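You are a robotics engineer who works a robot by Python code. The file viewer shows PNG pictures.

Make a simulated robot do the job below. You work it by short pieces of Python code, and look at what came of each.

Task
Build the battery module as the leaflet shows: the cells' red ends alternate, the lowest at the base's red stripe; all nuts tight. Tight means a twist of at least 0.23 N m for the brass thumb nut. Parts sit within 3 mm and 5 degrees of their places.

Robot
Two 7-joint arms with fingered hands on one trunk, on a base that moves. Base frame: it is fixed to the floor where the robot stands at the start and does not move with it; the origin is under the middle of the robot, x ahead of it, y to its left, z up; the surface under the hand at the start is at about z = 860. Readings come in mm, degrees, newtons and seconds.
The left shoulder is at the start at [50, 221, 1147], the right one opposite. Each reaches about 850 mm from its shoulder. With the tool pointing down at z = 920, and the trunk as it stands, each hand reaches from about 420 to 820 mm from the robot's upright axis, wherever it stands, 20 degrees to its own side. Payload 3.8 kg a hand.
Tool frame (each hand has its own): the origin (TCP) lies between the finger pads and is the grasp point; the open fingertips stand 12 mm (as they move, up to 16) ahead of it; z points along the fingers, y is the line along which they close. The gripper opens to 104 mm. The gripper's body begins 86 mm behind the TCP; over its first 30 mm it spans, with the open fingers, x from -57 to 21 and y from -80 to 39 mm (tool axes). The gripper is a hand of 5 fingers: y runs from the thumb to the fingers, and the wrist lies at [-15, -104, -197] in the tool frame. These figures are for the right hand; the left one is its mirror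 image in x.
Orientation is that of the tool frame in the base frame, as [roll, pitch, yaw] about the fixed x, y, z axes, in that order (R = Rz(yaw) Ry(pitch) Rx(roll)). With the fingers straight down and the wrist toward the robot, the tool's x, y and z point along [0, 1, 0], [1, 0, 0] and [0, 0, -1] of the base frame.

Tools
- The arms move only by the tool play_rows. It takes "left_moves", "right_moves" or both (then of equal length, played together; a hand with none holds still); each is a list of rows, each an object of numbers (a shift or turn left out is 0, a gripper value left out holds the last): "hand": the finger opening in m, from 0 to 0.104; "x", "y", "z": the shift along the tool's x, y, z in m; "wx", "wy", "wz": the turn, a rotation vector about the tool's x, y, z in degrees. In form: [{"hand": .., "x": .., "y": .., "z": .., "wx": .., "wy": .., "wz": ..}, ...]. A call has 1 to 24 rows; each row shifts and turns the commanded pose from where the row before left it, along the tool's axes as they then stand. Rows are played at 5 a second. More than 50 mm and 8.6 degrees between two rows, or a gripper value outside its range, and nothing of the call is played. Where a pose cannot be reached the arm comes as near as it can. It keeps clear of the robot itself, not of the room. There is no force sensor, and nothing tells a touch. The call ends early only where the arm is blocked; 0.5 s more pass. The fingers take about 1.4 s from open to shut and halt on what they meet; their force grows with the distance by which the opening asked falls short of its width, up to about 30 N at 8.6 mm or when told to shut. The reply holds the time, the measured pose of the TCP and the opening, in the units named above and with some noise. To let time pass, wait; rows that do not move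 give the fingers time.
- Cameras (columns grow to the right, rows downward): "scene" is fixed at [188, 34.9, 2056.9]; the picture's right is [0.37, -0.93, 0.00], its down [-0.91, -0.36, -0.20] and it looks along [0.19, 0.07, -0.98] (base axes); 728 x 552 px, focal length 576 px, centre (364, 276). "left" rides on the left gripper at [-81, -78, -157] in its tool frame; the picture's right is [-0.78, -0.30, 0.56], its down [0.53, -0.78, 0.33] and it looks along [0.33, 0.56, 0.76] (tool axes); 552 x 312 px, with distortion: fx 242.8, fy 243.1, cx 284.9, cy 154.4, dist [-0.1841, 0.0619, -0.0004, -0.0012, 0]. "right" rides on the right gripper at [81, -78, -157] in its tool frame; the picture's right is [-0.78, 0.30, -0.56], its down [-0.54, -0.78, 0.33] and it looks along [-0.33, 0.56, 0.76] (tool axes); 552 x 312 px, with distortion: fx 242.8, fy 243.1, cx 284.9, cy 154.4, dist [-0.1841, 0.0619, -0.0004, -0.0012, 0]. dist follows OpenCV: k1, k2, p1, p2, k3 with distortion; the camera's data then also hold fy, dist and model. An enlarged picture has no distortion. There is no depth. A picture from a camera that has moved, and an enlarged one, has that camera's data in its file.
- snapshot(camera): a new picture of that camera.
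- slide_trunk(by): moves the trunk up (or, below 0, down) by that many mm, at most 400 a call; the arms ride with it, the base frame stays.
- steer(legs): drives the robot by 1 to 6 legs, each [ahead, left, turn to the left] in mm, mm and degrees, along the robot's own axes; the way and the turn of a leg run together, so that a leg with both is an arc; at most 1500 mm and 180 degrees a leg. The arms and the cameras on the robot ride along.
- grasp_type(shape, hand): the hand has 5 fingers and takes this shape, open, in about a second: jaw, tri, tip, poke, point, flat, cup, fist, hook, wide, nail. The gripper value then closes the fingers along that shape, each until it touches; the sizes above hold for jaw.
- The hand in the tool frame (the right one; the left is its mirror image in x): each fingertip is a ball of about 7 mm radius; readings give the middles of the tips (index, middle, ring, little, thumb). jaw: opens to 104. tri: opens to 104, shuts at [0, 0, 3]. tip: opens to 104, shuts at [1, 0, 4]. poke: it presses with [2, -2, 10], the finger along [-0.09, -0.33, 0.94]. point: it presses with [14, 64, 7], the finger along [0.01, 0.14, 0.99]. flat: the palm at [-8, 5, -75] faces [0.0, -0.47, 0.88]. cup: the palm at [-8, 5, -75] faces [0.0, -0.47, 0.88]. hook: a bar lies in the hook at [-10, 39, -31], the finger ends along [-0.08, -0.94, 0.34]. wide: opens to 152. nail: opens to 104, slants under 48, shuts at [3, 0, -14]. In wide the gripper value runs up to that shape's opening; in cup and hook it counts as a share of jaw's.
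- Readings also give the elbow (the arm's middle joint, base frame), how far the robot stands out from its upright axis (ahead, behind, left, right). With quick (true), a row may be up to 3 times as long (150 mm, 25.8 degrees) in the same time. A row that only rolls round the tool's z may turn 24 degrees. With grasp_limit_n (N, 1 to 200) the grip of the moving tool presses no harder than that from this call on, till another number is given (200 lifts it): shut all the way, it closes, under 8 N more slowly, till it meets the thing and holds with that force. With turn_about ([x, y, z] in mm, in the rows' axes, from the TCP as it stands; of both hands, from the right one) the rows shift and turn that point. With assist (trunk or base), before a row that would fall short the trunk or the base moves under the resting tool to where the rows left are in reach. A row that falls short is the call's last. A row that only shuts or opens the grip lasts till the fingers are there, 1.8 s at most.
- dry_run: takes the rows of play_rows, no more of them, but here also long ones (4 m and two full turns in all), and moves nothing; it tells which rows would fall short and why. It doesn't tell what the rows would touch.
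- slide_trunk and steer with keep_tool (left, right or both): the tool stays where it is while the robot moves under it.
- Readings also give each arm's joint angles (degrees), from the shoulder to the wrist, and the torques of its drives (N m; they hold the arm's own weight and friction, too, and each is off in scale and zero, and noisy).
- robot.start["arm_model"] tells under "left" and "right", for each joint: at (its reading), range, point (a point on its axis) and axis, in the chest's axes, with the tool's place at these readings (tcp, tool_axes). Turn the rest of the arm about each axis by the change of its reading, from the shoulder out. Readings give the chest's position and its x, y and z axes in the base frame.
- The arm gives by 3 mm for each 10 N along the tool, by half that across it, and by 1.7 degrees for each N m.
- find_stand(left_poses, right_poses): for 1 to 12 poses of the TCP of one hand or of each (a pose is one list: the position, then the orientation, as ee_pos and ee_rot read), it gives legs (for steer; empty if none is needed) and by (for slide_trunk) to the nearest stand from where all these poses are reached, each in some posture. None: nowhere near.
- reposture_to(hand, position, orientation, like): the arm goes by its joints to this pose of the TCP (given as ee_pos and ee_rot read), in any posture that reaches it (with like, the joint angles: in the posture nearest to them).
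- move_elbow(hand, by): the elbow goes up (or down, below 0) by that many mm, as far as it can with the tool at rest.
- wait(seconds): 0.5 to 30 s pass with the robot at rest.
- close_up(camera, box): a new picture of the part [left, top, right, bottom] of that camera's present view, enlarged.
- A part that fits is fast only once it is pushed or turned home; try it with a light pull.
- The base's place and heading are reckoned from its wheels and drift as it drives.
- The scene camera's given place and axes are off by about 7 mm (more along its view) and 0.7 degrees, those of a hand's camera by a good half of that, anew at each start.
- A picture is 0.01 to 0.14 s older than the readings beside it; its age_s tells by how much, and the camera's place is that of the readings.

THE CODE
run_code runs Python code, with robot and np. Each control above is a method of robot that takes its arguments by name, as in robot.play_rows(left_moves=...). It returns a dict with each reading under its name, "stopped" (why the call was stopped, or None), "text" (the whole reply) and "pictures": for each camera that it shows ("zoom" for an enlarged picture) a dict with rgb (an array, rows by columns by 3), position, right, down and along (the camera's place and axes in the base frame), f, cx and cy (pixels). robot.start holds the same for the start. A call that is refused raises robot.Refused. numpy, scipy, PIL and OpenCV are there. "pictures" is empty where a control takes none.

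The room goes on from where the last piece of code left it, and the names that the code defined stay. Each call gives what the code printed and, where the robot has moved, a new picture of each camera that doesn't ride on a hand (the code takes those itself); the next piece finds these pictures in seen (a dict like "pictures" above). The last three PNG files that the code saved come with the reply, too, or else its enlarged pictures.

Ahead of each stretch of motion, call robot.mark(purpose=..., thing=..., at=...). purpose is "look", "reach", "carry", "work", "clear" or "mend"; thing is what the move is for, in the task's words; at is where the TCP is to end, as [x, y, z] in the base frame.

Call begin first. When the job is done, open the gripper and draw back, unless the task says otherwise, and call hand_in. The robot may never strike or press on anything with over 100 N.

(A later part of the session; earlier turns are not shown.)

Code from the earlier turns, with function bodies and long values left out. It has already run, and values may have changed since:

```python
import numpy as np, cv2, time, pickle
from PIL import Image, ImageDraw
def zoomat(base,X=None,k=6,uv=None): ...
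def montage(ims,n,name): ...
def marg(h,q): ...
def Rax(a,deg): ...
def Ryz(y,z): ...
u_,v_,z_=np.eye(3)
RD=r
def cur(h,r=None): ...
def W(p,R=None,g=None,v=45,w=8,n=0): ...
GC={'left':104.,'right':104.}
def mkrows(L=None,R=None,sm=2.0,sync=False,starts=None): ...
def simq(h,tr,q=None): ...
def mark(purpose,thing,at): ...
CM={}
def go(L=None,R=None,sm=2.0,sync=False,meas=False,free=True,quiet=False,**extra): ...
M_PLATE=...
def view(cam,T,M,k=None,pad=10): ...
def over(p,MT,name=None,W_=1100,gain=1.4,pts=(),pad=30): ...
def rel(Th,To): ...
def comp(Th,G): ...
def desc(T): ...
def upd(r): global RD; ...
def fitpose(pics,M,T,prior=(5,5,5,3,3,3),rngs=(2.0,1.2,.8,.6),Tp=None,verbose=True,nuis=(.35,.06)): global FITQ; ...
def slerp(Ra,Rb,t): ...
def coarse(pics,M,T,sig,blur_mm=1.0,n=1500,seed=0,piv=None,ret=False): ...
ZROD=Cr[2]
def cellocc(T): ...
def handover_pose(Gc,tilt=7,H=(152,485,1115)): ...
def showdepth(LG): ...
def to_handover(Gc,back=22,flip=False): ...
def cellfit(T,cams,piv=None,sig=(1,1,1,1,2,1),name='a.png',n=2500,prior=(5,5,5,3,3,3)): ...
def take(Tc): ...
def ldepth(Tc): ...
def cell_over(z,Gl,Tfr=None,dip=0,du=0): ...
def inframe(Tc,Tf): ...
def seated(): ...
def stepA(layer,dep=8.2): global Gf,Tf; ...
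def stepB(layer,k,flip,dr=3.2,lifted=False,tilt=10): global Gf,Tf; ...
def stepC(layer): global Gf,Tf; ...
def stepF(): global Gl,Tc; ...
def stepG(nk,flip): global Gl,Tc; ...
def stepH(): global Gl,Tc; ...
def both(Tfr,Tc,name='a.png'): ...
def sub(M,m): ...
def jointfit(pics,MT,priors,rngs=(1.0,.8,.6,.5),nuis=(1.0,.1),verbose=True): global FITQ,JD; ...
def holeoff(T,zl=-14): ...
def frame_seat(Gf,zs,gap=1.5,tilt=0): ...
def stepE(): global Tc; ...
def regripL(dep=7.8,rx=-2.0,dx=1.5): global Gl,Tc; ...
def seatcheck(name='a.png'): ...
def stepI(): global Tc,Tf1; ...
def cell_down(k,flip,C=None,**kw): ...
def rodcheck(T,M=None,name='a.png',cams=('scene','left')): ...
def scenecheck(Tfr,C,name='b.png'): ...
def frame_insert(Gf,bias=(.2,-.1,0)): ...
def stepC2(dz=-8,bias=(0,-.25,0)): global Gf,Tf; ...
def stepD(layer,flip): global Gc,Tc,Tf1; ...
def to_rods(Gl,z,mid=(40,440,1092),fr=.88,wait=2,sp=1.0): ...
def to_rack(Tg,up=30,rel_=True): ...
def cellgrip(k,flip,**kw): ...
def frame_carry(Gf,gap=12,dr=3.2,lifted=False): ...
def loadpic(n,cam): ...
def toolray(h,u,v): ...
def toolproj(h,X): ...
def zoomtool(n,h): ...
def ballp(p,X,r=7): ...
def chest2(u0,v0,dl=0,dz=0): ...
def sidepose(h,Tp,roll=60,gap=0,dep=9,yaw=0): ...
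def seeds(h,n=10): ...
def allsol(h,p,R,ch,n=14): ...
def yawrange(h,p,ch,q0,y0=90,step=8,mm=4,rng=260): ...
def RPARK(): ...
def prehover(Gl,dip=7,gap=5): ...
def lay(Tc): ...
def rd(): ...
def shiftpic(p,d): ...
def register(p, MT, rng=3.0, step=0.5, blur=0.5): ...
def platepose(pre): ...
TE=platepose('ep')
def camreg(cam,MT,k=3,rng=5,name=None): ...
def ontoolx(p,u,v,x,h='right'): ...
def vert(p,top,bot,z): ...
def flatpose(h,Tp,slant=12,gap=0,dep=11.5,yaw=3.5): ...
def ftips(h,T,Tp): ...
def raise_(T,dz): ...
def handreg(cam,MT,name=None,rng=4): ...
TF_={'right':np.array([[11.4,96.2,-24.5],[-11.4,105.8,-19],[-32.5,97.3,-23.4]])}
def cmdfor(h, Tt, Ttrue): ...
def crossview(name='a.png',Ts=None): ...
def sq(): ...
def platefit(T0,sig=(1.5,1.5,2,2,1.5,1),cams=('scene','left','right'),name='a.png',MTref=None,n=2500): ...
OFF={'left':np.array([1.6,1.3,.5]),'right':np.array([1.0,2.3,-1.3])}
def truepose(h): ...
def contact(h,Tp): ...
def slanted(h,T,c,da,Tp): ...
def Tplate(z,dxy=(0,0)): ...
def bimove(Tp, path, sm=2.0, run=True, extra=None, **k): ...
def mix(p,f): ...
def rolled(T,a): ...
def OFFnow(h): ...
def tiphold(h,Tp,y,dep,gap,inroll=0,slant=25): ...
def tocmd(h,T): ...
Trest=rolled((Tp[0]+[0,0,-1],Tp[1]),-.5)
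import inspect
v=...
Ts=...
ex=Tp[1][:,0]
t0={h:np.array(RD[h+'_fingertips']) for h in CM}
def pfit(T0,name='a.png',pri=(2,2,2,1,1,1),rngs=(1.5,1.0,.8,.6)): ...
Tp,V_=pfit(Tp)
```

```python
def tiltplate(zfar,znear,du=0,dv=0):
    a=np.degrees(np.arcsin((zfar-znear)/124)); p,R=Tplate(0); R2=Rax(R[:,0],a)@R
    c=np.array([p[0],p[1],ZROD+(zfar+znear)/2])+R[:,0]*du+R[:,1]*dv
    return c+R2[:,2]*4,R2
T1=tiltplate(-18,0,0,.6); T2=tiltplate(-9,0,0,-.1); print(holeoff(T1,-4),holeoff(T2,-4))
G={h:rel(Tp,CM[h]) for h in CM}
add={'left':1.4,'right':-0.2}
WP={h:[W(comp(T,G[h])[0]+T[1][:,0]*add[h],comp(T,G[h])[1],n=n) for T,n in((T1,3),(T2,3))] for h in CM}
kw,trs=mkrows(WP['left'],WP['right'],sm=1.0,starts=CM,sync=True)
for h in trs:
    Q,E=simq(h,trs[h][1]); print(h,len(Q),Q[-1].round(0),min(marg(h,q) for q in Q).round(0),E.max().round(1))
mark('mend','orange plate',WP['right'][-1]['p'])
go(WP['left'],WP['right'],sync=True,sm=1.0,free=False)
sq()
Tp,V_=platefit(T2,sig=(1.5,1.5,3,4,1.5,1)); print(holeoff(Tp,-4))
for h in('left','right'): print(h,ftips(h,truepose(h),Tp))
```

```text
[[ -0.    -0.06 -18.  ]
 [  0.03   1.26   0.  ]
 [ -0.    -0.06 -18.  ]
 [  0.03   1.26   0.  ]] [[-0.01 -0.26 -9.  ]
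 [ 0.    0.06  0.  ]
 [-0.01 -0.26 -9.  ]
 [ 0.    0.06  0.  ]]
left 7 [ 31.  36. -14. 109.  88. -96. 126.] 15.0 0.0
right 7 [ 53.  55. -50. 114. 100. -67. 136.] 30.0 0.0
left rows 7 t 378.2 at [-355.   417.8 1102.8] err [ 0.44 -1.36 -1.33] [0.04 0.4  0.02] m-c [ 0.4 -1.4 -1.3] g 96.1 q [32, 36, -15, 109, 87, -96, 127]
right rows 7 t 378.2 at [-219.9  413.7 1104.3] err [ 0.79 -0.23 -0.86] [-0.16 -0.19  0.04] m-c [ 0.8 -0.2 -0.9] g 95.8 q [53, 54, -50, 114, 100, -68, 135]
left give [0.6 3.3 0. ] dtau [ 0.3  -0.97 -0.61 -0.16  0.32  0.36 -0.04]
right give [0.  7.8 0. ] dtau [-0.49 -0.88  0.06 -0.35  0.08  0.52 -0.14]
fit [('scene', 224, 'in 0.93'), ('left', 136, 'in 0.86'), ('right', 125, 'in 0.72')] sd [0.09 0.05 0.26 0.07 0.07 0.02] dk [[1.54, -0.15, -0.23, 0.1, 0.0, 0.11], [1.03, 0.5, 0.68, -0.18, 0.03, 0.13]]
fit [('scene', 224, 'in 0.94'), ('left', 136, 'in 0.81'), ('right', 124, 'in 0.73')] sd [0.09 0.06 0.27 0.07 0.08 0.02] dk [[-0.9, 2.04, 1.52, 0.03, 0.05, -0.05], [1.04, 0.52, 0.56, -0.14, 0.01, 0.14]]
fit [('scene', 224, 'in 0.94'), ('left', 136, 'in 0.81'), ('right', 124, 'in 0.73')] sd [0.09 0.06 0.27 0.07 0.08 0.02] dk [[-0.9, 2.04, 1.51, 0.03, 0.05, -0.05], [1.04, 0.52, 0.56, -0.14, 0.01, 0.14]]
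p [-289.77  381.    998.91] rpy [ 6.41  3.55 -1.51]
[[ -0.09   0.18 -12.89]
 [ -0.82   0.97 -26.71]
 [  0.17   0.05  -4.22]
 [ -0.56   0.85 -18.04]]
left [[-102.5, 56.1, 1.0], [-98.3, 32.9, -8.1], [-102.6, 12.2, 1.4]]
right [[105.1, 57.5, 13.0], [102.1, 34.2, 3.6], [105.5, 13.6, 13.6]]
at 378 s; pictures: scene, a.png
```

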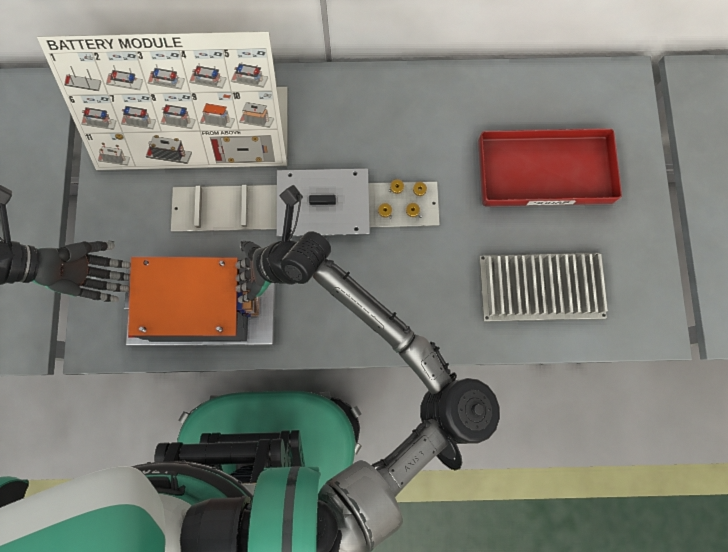

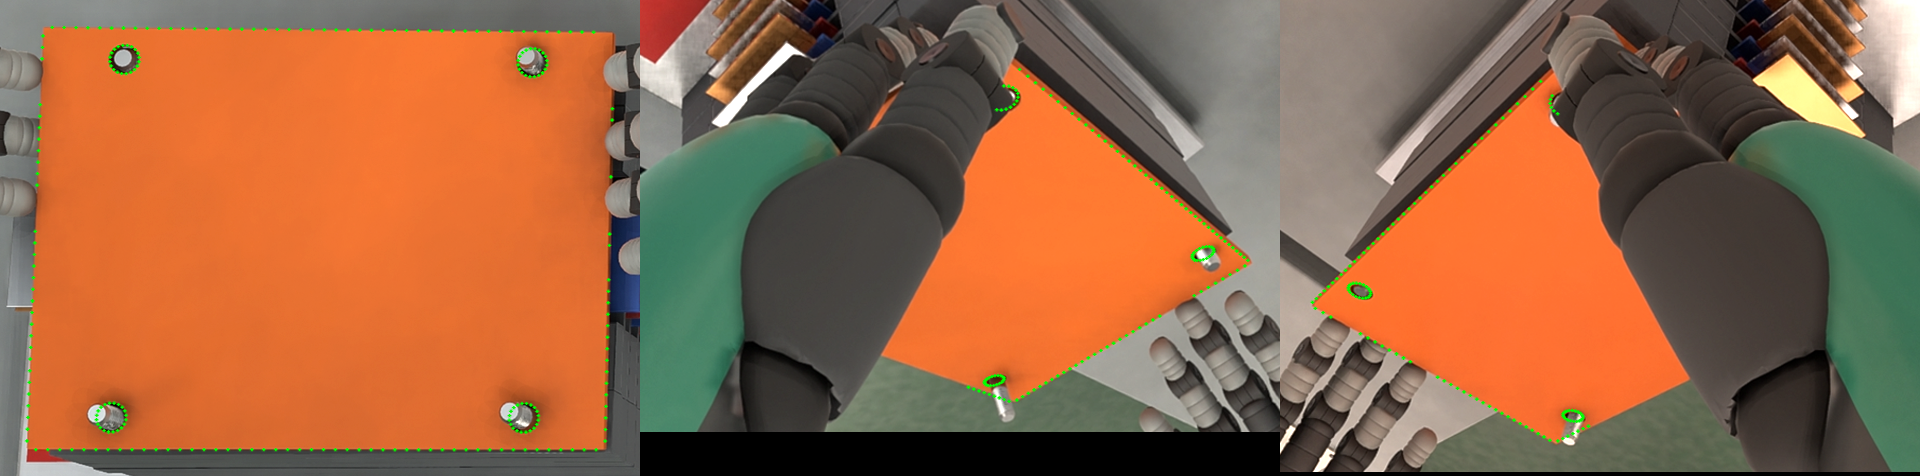

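```python
for h in('left','right'):
    p,R=truepose(h); F=np.array(RD[h+'_fingertips']); print(h,F.round(1).tolist(),t0[h].round(1).tolist(),TF_[h].round(1).tolist()); print(((p+F@R.T-Tp[0])@Tp[1]).round(1).tolist(), (p+F@R.T).round(1).tolist())
Tq=fitpose(V_,M_PLATE,Tp,(2,2,2,1,1,1),rngs=(1.5,1,.8,.6),nuis=(1.0,.1)); print(desc(Tq),holeoff(Tq,-4))
montage([over(v,[(M_PLATE,Tq)],W_=960) for v in V_[1:]],2,'a.png')
montage([over(v,[(M_PLATE,Tq)],W_=1400,pad=90) for v in V_[:1]],1,'b.png')
```

```text
left [[-10.6, 96.4, -25.8], [10.4, 107.3, -22.0], [32.6, 96.4, -24.2], [55.3, 76.5, -36.2], [-39.8, 55.5, -46.7]] [[-11.4, 96.2, -25.2], [10.7, 105.9, -19.0], [32.6, 96.4, -24.2], [55.3, 76.5, -36.2], [-39.8, 55.5, -46.7]] [[-11.4, 96.2, -24.5], [11.4, 105.8, -19.0], [32.5, 97.3, -23.4]]
[[-103.8, 55.4, 0.9], [-101.4, 33.9, -9.4], [-103.3, 12.2, 2.4], [-114.3, -9.5, 24.0], [-120.8, 86.5, 42.2]] [[-391.5, 438.6, 1012.5], [-390.4, 418.4, 999.6], [-392.3, 395.5, 1009.1], [-402.7, 371.9, 1028.7], [-405.0, 465.3, 1057.9]]
right [[12.1, 96.0, -23.7], [-11.8, 107.4, -21.7], [-32.2, 97.9, -23.8], [-55.2, 74.7, -36.4], [39.6, 56.6, -47.3]] [[12.1, 96.0, -23.7], [-11.2, 101.9, -15.9], [-32.2, 97.9, -23.8], [-55.2, 74.7, -36.4], [39.6, 56.6, -47.3]] [[11.4, 96.2, -24.5], [-11.4, 105.8, -19.0], [-32.5, 97.3, -23.4]]
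[[104.3, 58.2, 13.0], [105.1, 33.8, 2.5], [106.0, 13.8, 13.1], [114.6, -7.8, 39.2], [119.3, 87.9, 54.9]] [[-183.1, 434.6, 1011.9], [-183.6, 411.5, 998.6], [-182.8, 390.5, 1006.9], [-173.3, 365.8, 1029.8], [-164.6, 459.0, 1055.8]]
fit [('scene', 224, 'in 0.93'), ('left', 136, 'in 0.86'), ('right', 125, 'in 0.78')] sd [0.09 0.06 0.27 0.07 0.07 0.02] dk [[1.6, -0.16, -0.47, 0.12, 0.02, 0.1], [2.58, 0.67, 1.64, -0.21, 0.01, 0.15]]
p [-289.72  380.98  999.04] rpy [ 6.37  3.53 -1.51] [[ -0.05   0.16 -12.77]
 [ -0.77   0.94 -26.51]
 [  0.21   0.03  -4.16]
 [ -0.51   0.82 -17.9 ]]
at 378 s; pictures: a.png, b.png
```

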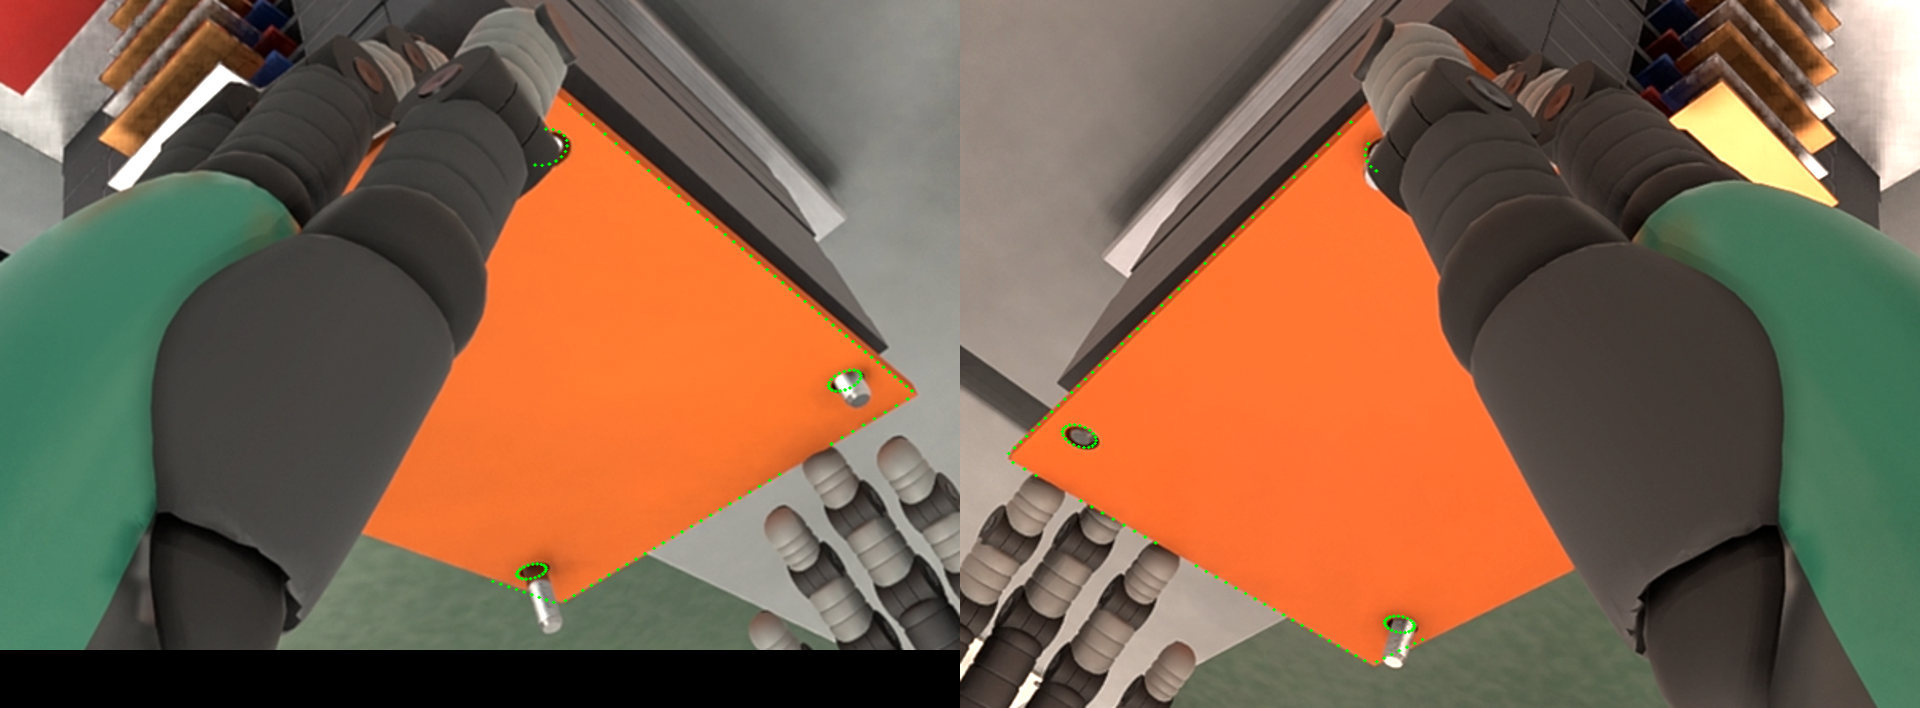

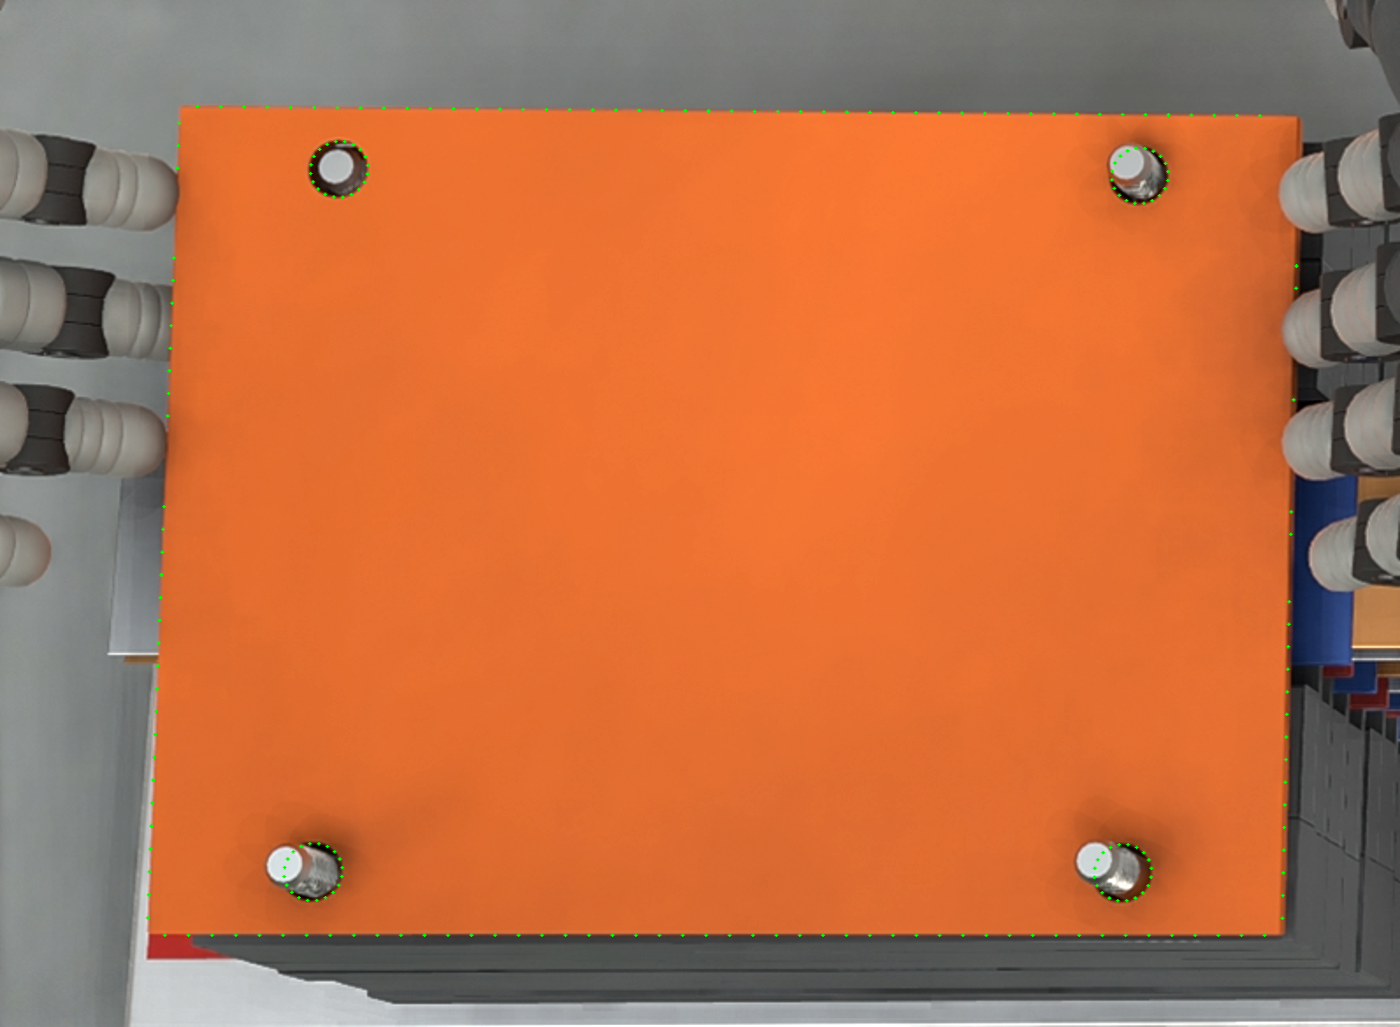

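```python
Tp=Tq
def plate3(fr,nr,fl,du=0,dv=0):
    p,R=Tplate(0); a=np.degrees(np.arcsin((fr-nr)/124)); c_=np.degrees(np.arcsin((fl-fr)/140)); R2=Rax(R[:,1],c_)@Rax(R[:,0],a)@R
    c=np.array([p[0],p[1],ZROD+(fl+nr)/2])+R[:,0]*du+R[:,1]*dv
    return c+R2[:,2]*4,R2
T3=plate3(-20.5,-28.5,-18.8,0,.1); print(holeoff(T3,-4))
cp={'left':np.array([-98,34,-4.]),'right':np.array([98,34,0.])}
d={h:(T3[0]+T3[1]@cp[h])-(Tp[0]+Tp[1]@cp[h]) for h in cp}; print(d)
mark('mend','orange plate',CM['right'][0]+d['right'])
go([W(CM['left'][0]+d['left'],n=5)],[W(CM['right'][0]+d['right'],n=5)],sync=True,sm=1.0,free=False)
sq()
Tp,V_=platefit(T3,sig=(1.,1.,3,2.5,2,.5)); print(holeoff(Tp,-4))
def realtips(T):
    for h in('left','right'):
        p,R=truepose(h); F=np.array(RD[h+'_fingertips'])[:3]; print(h,((p+F@R.T-T[0])@T[1]).round(1).tolist(), (p+F@R.T)[:,2].round(1).tolist())
realtips(Tp)
```

```text
[[  0.04  -0.03 -20.5 ]
 [ -0.05   0.23 -28.5 ]
 [  0.05  -0.03 -18.8 ]
 [ -0.04   0.23 -26.8 ]]
{'left': array([ -0.07,  -0.16, -14.73]), 'right': array([ 0.09, -0.14, -5.02])}
left rows 6 t 380.6 at [-355.8  419.1 1088.7] err [-0.22  0.07 -0.64] [ 0.05  0.42 -0.13] m-c [-0.2  0.1 -0.6] g 96.1 q [30, 36, -15, 109, 86, -95, 125]
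right rows 6 t 380.6 at [-220.1  413.1 1099.7] err [ 0.46 -0.76 -0.35] [-0.16  0.15  0.2 ] m-c [ 0.5 -0.8 -0.4] g 95.8 q [52, 55, -50, 113, 100, -67, 134]
left give [-1.3  1.   0. ] dtau [-0.91 -1.06 -0.48  0.17  0.54  0.45 -0.01]
right give [0. 5. 0.] dtau [-0.93  0.53 -0.11 -0.72 -0.13  0.01 -0.09]
fit [('scene', 218, 'in 0.91'), ('left', 141, 'in 0.78'), ('right', 118, 'in 0.87')] sd [0.1  0.05 0.28 0.06 0.07 0.02] dk [[-0.44, 2.44, -0.29, 0.04, 0.01, -0.08], [1.52, 0.34, 0.12, -0.11, -0.02, 0.15]]
fit [('scene', 218, 'in 0.91'), ('left', 141, 'in 0.78'), ('right', 118, 'in 0.87')] sd [0.1  0.05 0.28 0.06 0.07 0.02] dk [[-0.43, 2.44, -0.3, 0.04, 0.01, -0.08], [1.53, 0.34, 0.12, -0.11, -0.02, 0.15]]
fit [('scene', 218, 'in 0.92'), ('left', 141, 'in 0.78'), ('right', 118, 'in 0.87')] sd [0.1  0.05 0.27 0.06 0.07 0.02] dk [[-0.32, 2.42, -0.26, 0.03, 0.03, -0.1], [1.52, 0.33, 0.1, -0.11, -0.02, 0.15]]
p [-288.15  381.12  991.28] rpy [-0.08  2.93 -1.54]
[[  1.21   0.19 -26.79]
 [  1.25   0.19 -26.62]
 [  1.39   0.16 -19.63]
 [  1.43   0.16 -19.45]]
left [[-104.0, 56.9, 2.5], [-101.6, 35.5, -10.0], [-105.4, 13.0, -1.6]] [999.1, 986.5, 995.0]
right [[101.9, 55.6, 21.2], [99.6, 33.2, 8.3], [103.6, 11.6, 16.2]] [1007.1, 994.4, 1002.1]
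at 381 s; pictures: scene, a.png
```

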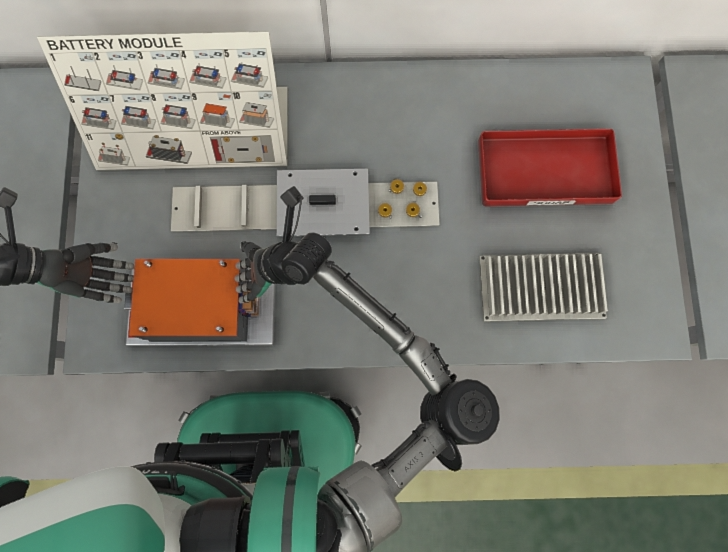

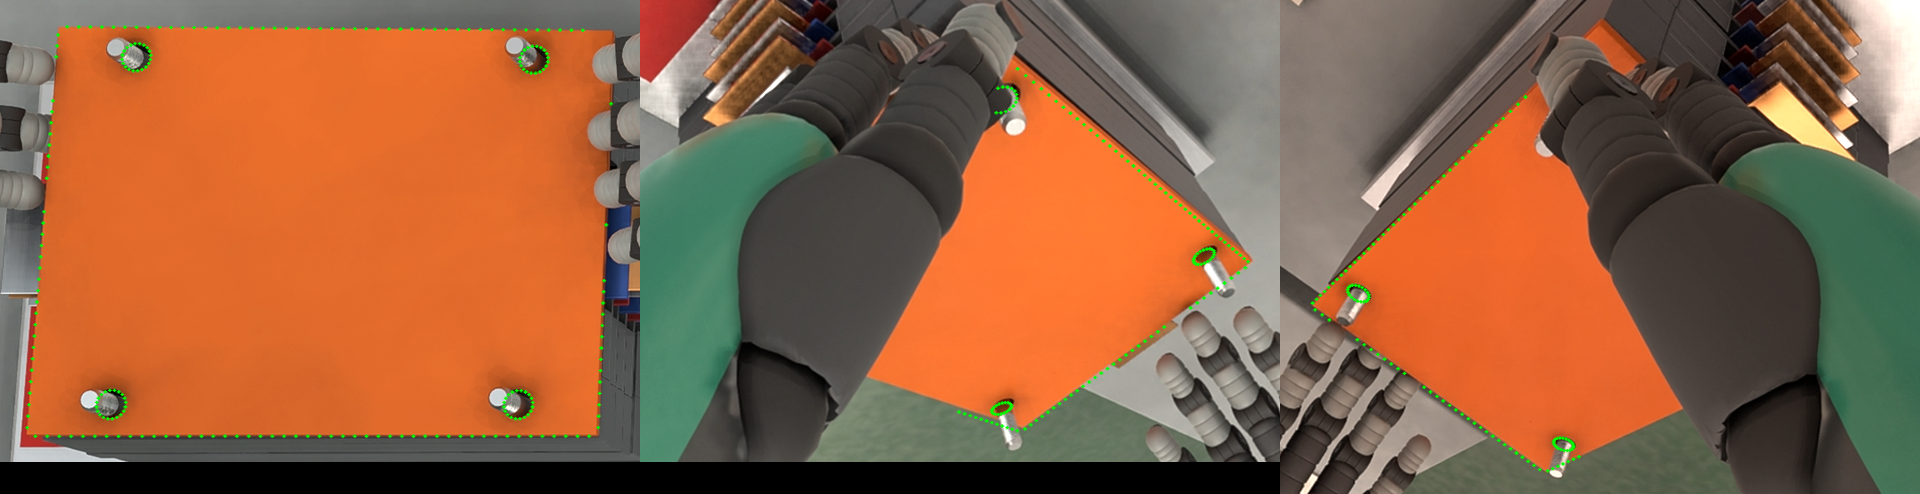

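```python
pL,RL=CM['left']; pR,RR=CM['right']
RH=Ryz(TE[1][:,1],-z_)
hov=np.array([TE[0][0],TE[0][1],965.])
WL=[W(pL+[-13,0,0.5],n=4),W(pL+[-45,0,8],n=2),W(np.array([-575,405,1110.]),n=7)]
WR=[W(pR+[4,0,6],n=2),W(pR+[25,5,40],slerp(RR,RH,.06),n=2),W(np.array([-110,500,1085.]),slerp(RR,RH,.55),w=8.4),W(hov-OFF['right'],RH,w=8.4)]
kw,trs=mkrows(WL,WR,starts=CM,sm=1.5)
for h in trs:
    Q,E=simq(h,trs[h][1]); print(h,len(Q),Q[::3].round(0),min(marg(h,q) for q in Q).round(0),np.abs(np.diff(Q,axis=0)).max().round(0),E.max().round(1))
for i,(p,R,g) in enumerate(trs['right'][1]):
    F=p+np.array(RD['right_fingertips'])@R.T; print(i,p.round(0),F[:,0].min().round(0),F[:,2].min().round(0))
```

```text
left 19 [[  30.   36.  -15.  109.   87.  -95.  125.]
 [  29.   37.  -13.  108.   88.  -96.  124.]
 [  28.   40.   -9.  107.   91.  -98.  121.]
 [  25.   46.   -2.  102.   96. -102.  114.]
 [  23.   51.    4.   95.  100. -107.  105.]
 [  23.   53.    6.   91.  101. -110.  102.]
 [  23.   53.    6.   91.  101. -110.  102.]] 5.0 3.0 0.0
right 19 [[ 53.  55. -50. 114. 100. -67. 135.]
 [ 56.  55. -48. 113. 102. -72. 133.]
 [ 63.  52. -50. 104.  97. -83. 115.]
 [ 69.  49. -55.  96.  86. -88.  93.]
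 [ 71.  47. -60.  92.  73. -85.  72.]
 [ 70.  46. -66.  88.  59. -73.  54.]
 [ 68.  46. -71.  85.  49. -60.  44.]] 27.0 7.0 0.0
0 [-220.  414. 1101.] -188.0 997.0
1 [-218.  414. 1104.] -186.0 1000.0
2 [-214.  414. 1110.] -181.0 1007.0
3 [-205.  417. 1125.] -169.0 1022.0
4 [-194.  421. 1136.] -154.0 1035.0
5 [-183.  431. 1132.] -138.0 1035.0
6 [-170.  443. 1124.] -123.0 1033.0
7 [-158.  455. 1116.] -113.0 1032.0
8 [-146.  466. 1108.] -106.0 1032.0
9 [-133.  478. 1100.] -100.0 1033.0
10 [-121.  490. 1092.] -95.0 1035.0
11 [-109.  502. 1081.] -91.0 1035.0
12 [ -97.  517. 1064.] -87.0 1028.0
13 [ -85.  531. 1045.] -84.0 1021.0
14 [ -73.  546. 1027.] -82.0 1013.0
15 [ -61.  561. 1008.] -79.0 1005.0
16 [-49. 575. 990.] -77.0 997.0
17 [-38. 589. 973.] -74.0 988.0
18 [-34. 594. 966.] -73.0 985.0
at 381 s; pictures: none, as the robot has not moved
```

```python
WL=[W(pL+[-13,0,0.5],n=4),W(pL+[-45,0,8],n=2),W(np.array([-570,365,1105.]),n=7)]
kw,trs=mkrows(WL,WR,starts=CM,sm=1.5)
for h in trs:
    Q,E=simq(h,trs[h][1]); print(h,len(Q),Q[-1].round(0),min(marg(h,q) for q in Q).round(0),E.max().round(1)); assert E.max()<1
mark('reach','end plate',hov)
go(WL,WR,sm=1.5)
r=upd(robot.grasp_type(shape='tri',hand='right')); print(r['text'][:200]); GC['right']=104
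print(RD['right_fingertips'],RD['right_gripper_width'])
Tp,V_=platefit(Tplate(984.4),sig=(1.,1.,2,1,1,.5),cams=('scene','left')); print(holeoff(Tp,-4))
```

```text
left 19 [  10.   53.   16.  100.  103. -109.  104.] 6.0 0.0
right 19 [ 68.  46. -71.  85.  49. -60.  44.] 27.0 0.0
left rows 19 t 385.6 at [-570.6  364.9 1105. ] err [-0.61 -0.09 -0.02] [ 0.06  0.11 -0.08] m-c [-0.3 -0.1 -0. ] g 96.1 q [6, 63, 13, 100, 111, -100, 101]
right rows 19 t 385.6 at [-35.  594.1 966. ] err [-0.79  0.22 -0.34] [ 0.07  0.1  -0.05] m-c [-0.5  0.2 -0.1] g 95.8 q [67, 46, -71, 84, 48, -60, 43]
t: 386.5
left_ee_pos: [111.8, 665.3, 1105.2]
left_ee_rot: [-97.7, 4.2, -160.3]
left_gripper_width: 96.1
left_shape: flat
left_fingertips: [[-11.5, 95.6, -24.1], [11.2, 102.9, -14.8], [32.6, 96.4, -24.
[[9.4, 60.8, 1.4], [-9.5, 60.9, 4.8], [-24.8, -6.4, -51.3], [-38.0, -8.6, -56.1], [9.0, -51.4, 4.5]] 97.0
fit [('scene', 248, 'in 0.96'), ('left', 248, 'in 0.94')] sd [0.09 0.06 0.29 0.07 0.06 0.02] dk [[-1.16, 1.84, 0.63, -0.02, 0.17, 0.19]]
p [-288.84  380.41  985.59] rpy [ 0.19 -0.18 -1.62]
[[  0.92  -0.6  -28.39]
 [  0.78  -0.6  -28.81]
 [  0.93  -0.44 -28.82]
 [  0.79  -0.44 -29.24]]
at 389 s; pictures: scene, a.png
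```

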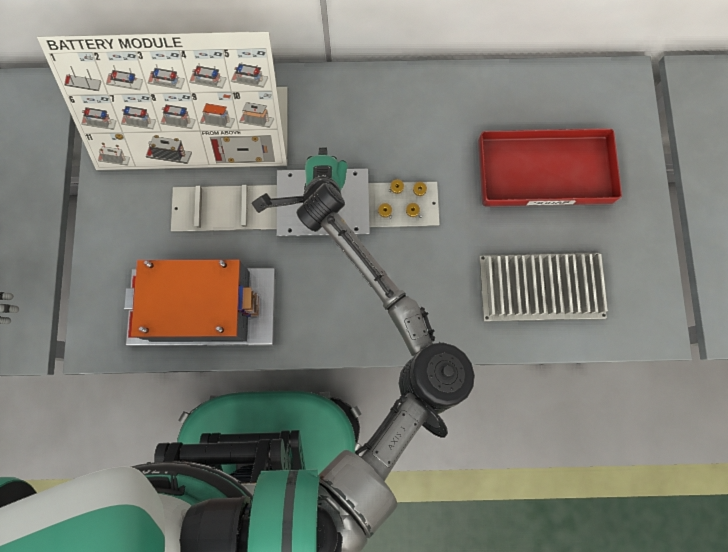

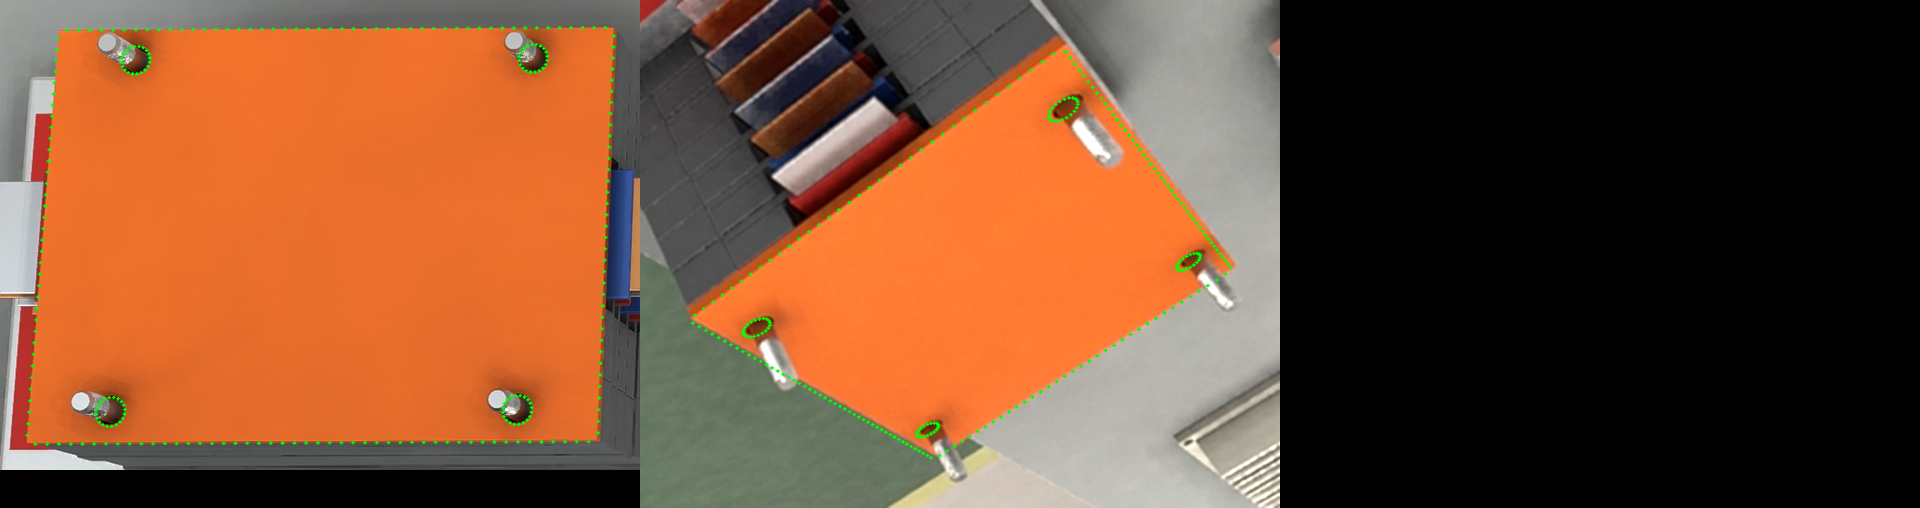

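```python
r=upd(robot.snapshot(camera='right')); print(RD['right_fingertips'],RD['right_gripper_width'], RD["right joints allow a turn about the tool's z of"])
from PIL import Image
Image.fromarray(r['pictures']['right']['rgb']).resize((1104,624)).save('b.png')
def boxmodel(hx,hy,z0,z1,step=2.5):
    X=[];Tn=[]
    for z in(z1,z0):
        for s in(1,-1):
            for x in np.arange(-hx+2,hx-1.9,step): X.append([x,s*hy,z]);Tn.append([1,0,0])
            for y in np.arange(-hy+1.5,hy-1.4,step): X.append([s*hx,y,z]);Tn.append([0,1,0])
    for sx in(1,-1):
        for sy in(1,-1):
            for z in np.arange(z0+2,z1-1.9,step): X.append([sx*hx,sy*hy,z]);Tn.append([0,0,1])
    return dict(X=np.array(X,float),T=np.array(Tn,float))
MH=boxmodel(27.5,7.5,0,20)
v=view('right',TE,MH,pad=30); 
Ve=view('right',TE,M_PLATE)
montage([over(shiftpic(v,OFF['right']),[(MH,TE)],W_=950,pad=120),over(shiftpic(Ve,OFF['right']),[(M_PLATE,TE)],W_=950)],2,'a.png')
```

```text
Traceback (most recent call last):
  File "code203", line 2, in <module>
    r=upd(robot.snapshot(camera='right')); print(RD['right_fingertips'],RD['right_gripper_width'], RD["right joints allow a turn about the tool's z of"])
                                                                                                   ~~^^^^^^^^^^^^^^^^^^^^^^^^^^^^^^^^^^^^^^^^^^^^^^^^^^^
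KeyError: "right joints allow a turn about the tool's z of"
at 391 s; pictures: none, as the robot has not moved
```

```python
r=upd(robot.snapshot(camera='right')); print(RD['t'],RD['right_fingertips'],RD['right_gripper_width'])
from PIL import Image
Image.fromarray(r['pictures']['right']['rgb']).resize((1104,624)).save('b.png')
def boxmodel(hx,hy,z0,z1,step=2.5):
    X=[];Tn=[]
    for z in(z1,z0):
        for s in(1,-1):
            for x in np.arange(-hx+2,hx-1.9,step): X.append([x,s*hy,z]);Tn.append([1,0,0])
            for y in np.arange(-hy+1.5,hy-1.4,step): X.append([s*hx,y,z]);Tn.append([0,1,0])
    for sx in(1,-1):
        for sy in(1,-1):
            for z in np.arange(z0+2,z1-1.9,step): X.append([sx*hx,sy*hy,z]);Tn.append([0,0,1])
    return dict(X=np.array(X,float),T=np.array(Tn,float))
MH=boxmodel(27.5,7.5,0,20)
v=view('right',TE,MH,pad=30); 
Ve=view('right',TE,M_PLATE)
montage([over(shiftpic(v,OFF['right']),[(MH,TE)],W_=950,pad=120),over(shiftpic(Ve,OFF['right']),[(M_PLATE,TE)],W_=950)],2,'a.png')
```

```text
386.5 [[9.4, 60.8, 1.4], [-9.5, 60.9, 4.8], [-24.8, -6.4, -51.3], [-38.0, -8.6, -56.1], [9.0, -51.4, 4.5]] 97.0
at 395 s; pictures: b.png, a.png
```

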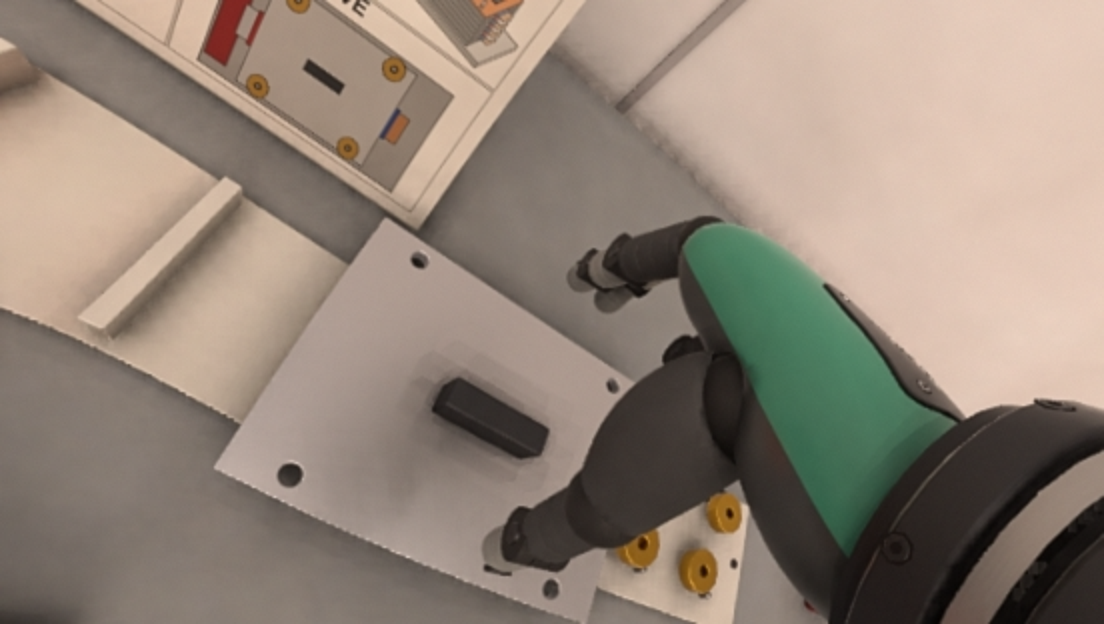

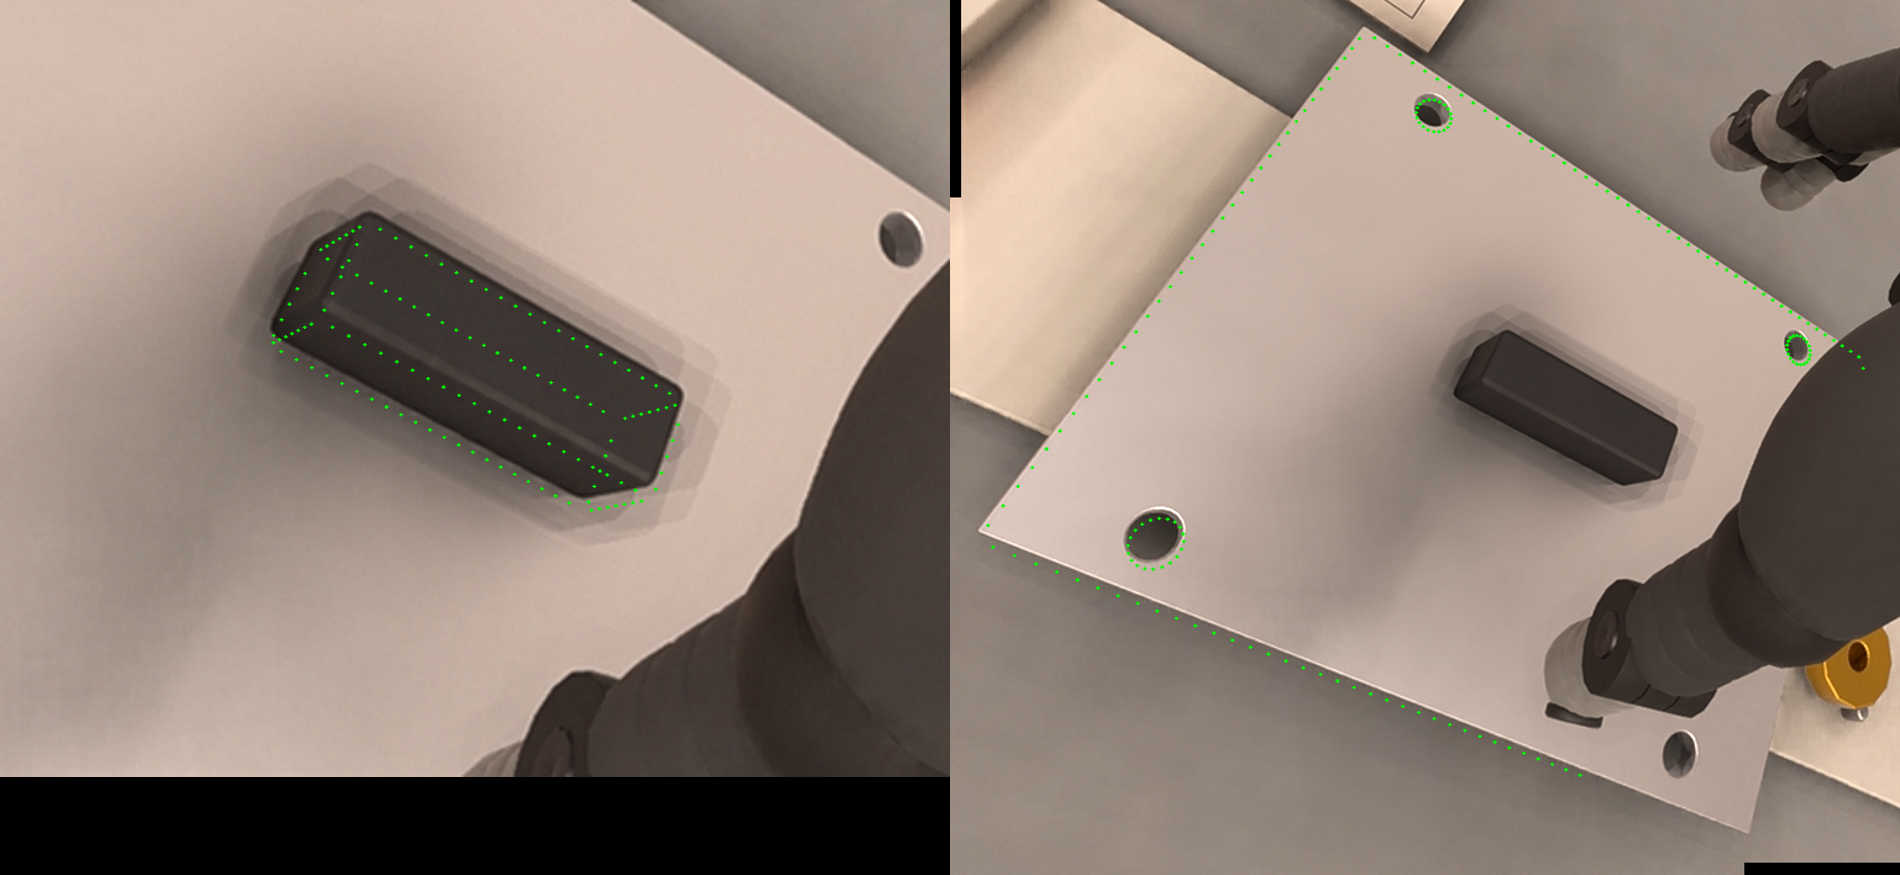

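```python
Th,im=handreg('right',[(M_PLATE,TE)],rng=4.2)
dR=Th[0]-cur('right')[0]
v2=shiftpic(v,dR); vs=view('scene',TE,MH,pad=30)
def hfit(x):
    return boxmodel(x[0],x[1],0,x[2]),(TE[0]+[x[3],x[4],0],TE[1])
montage([im,over(v2,[(MH,TE)],W_=950,pad=60)],2,'a.png')
```

```text
joint [('right', 0, 179, '0.98')] cost 9.1 dk [[0.03, -0.33, -0.67, 0.1, 0.18, -0.01]]
right true-read [ 1.83  1.17 -0.83] true-cmd [ 1.17  1.41 -1.3 ] rot [-0.1  -0.18  0.01]
at 399 s; pictures: a.png
```

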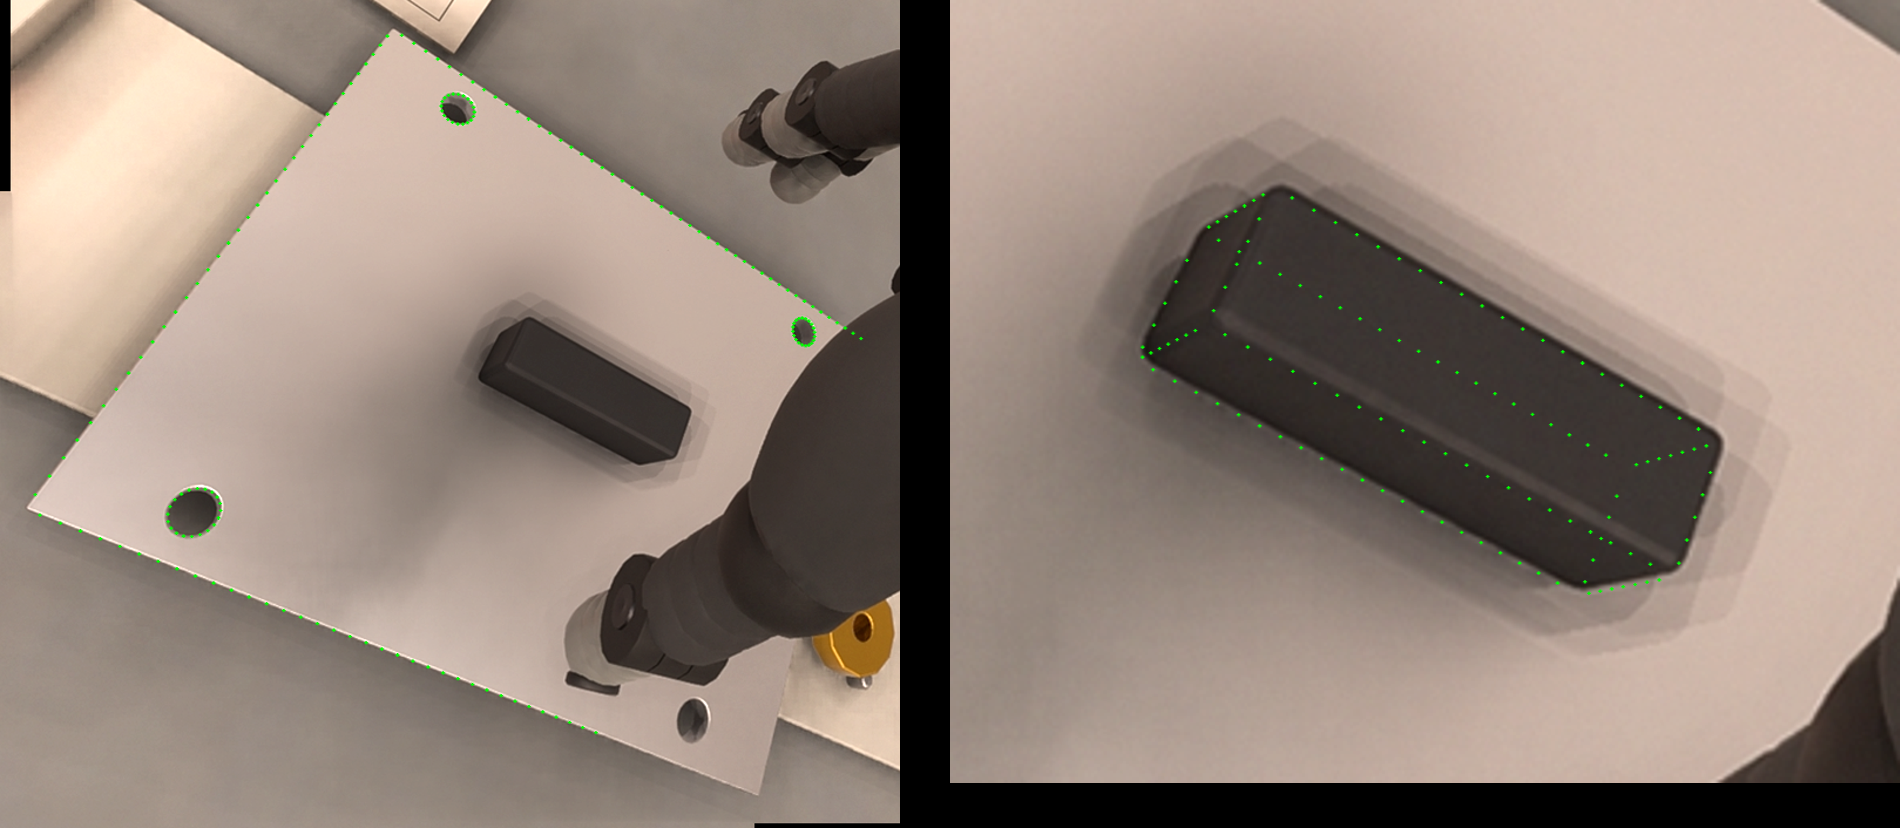

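```python
Tg=(np.array([TE[0][0],TE[0][1],905.]),RH)
pc,Rc=cmdfor('right',Tg,Th)
mark('reach','end plate',Tg[0])
go(None,[W(pc+[0,0,22],Rc,g=46,n=3),W(pc,g=40,n=3)],sm=1.0)
print(RD['right_fingertips'],RD['right_gripper_width'])
Th,im=handreg('right',[(M_PLATE,TE)],rng=4.2); montage([im],1,'a.png')
print((Th[0]+np.array(RD['right_fingertips'])@Th[1].T-TE[0]).round(1))
```

```text
right rows 7 t 401.4 at [-35.8 594.9 905.1] err [-1.45  0.1  -1.17] [-0.09 -0.07  0.  ] m-c [-1.1  0.1 -0.9] g 37.9 q [63, 43, -74, 79, 45, -53, 45]
[[9.1, 27.0, 4.1], [-9.1, 27.5, 4.1], [-25.0, -6.9, -54.8], [-37.0, -7.6, -62.2], [0.5, -26.8, 3.3]] 37.9
joint [('right', 0, 152, '0.98')] cost 9.3 dk [[-0.44, -0.17, 0.14, 0.09, 0.03, -0.06]]
right true-read [ 1.13  2.99 -0.89] true-cmd [-0.01  3.09 -1.8 ] rot [-0.09 -0.03  0.06]
[[-10.4  28.8  11.6]
 [  7.9  29.1  11.6]
 [ 23.5  -5.4  70.6]
 [ 35.5  -6.1  77.9]
 [ -2.2 -25.1  12.5]]
at 401 s; pictures: scene, a.png
```

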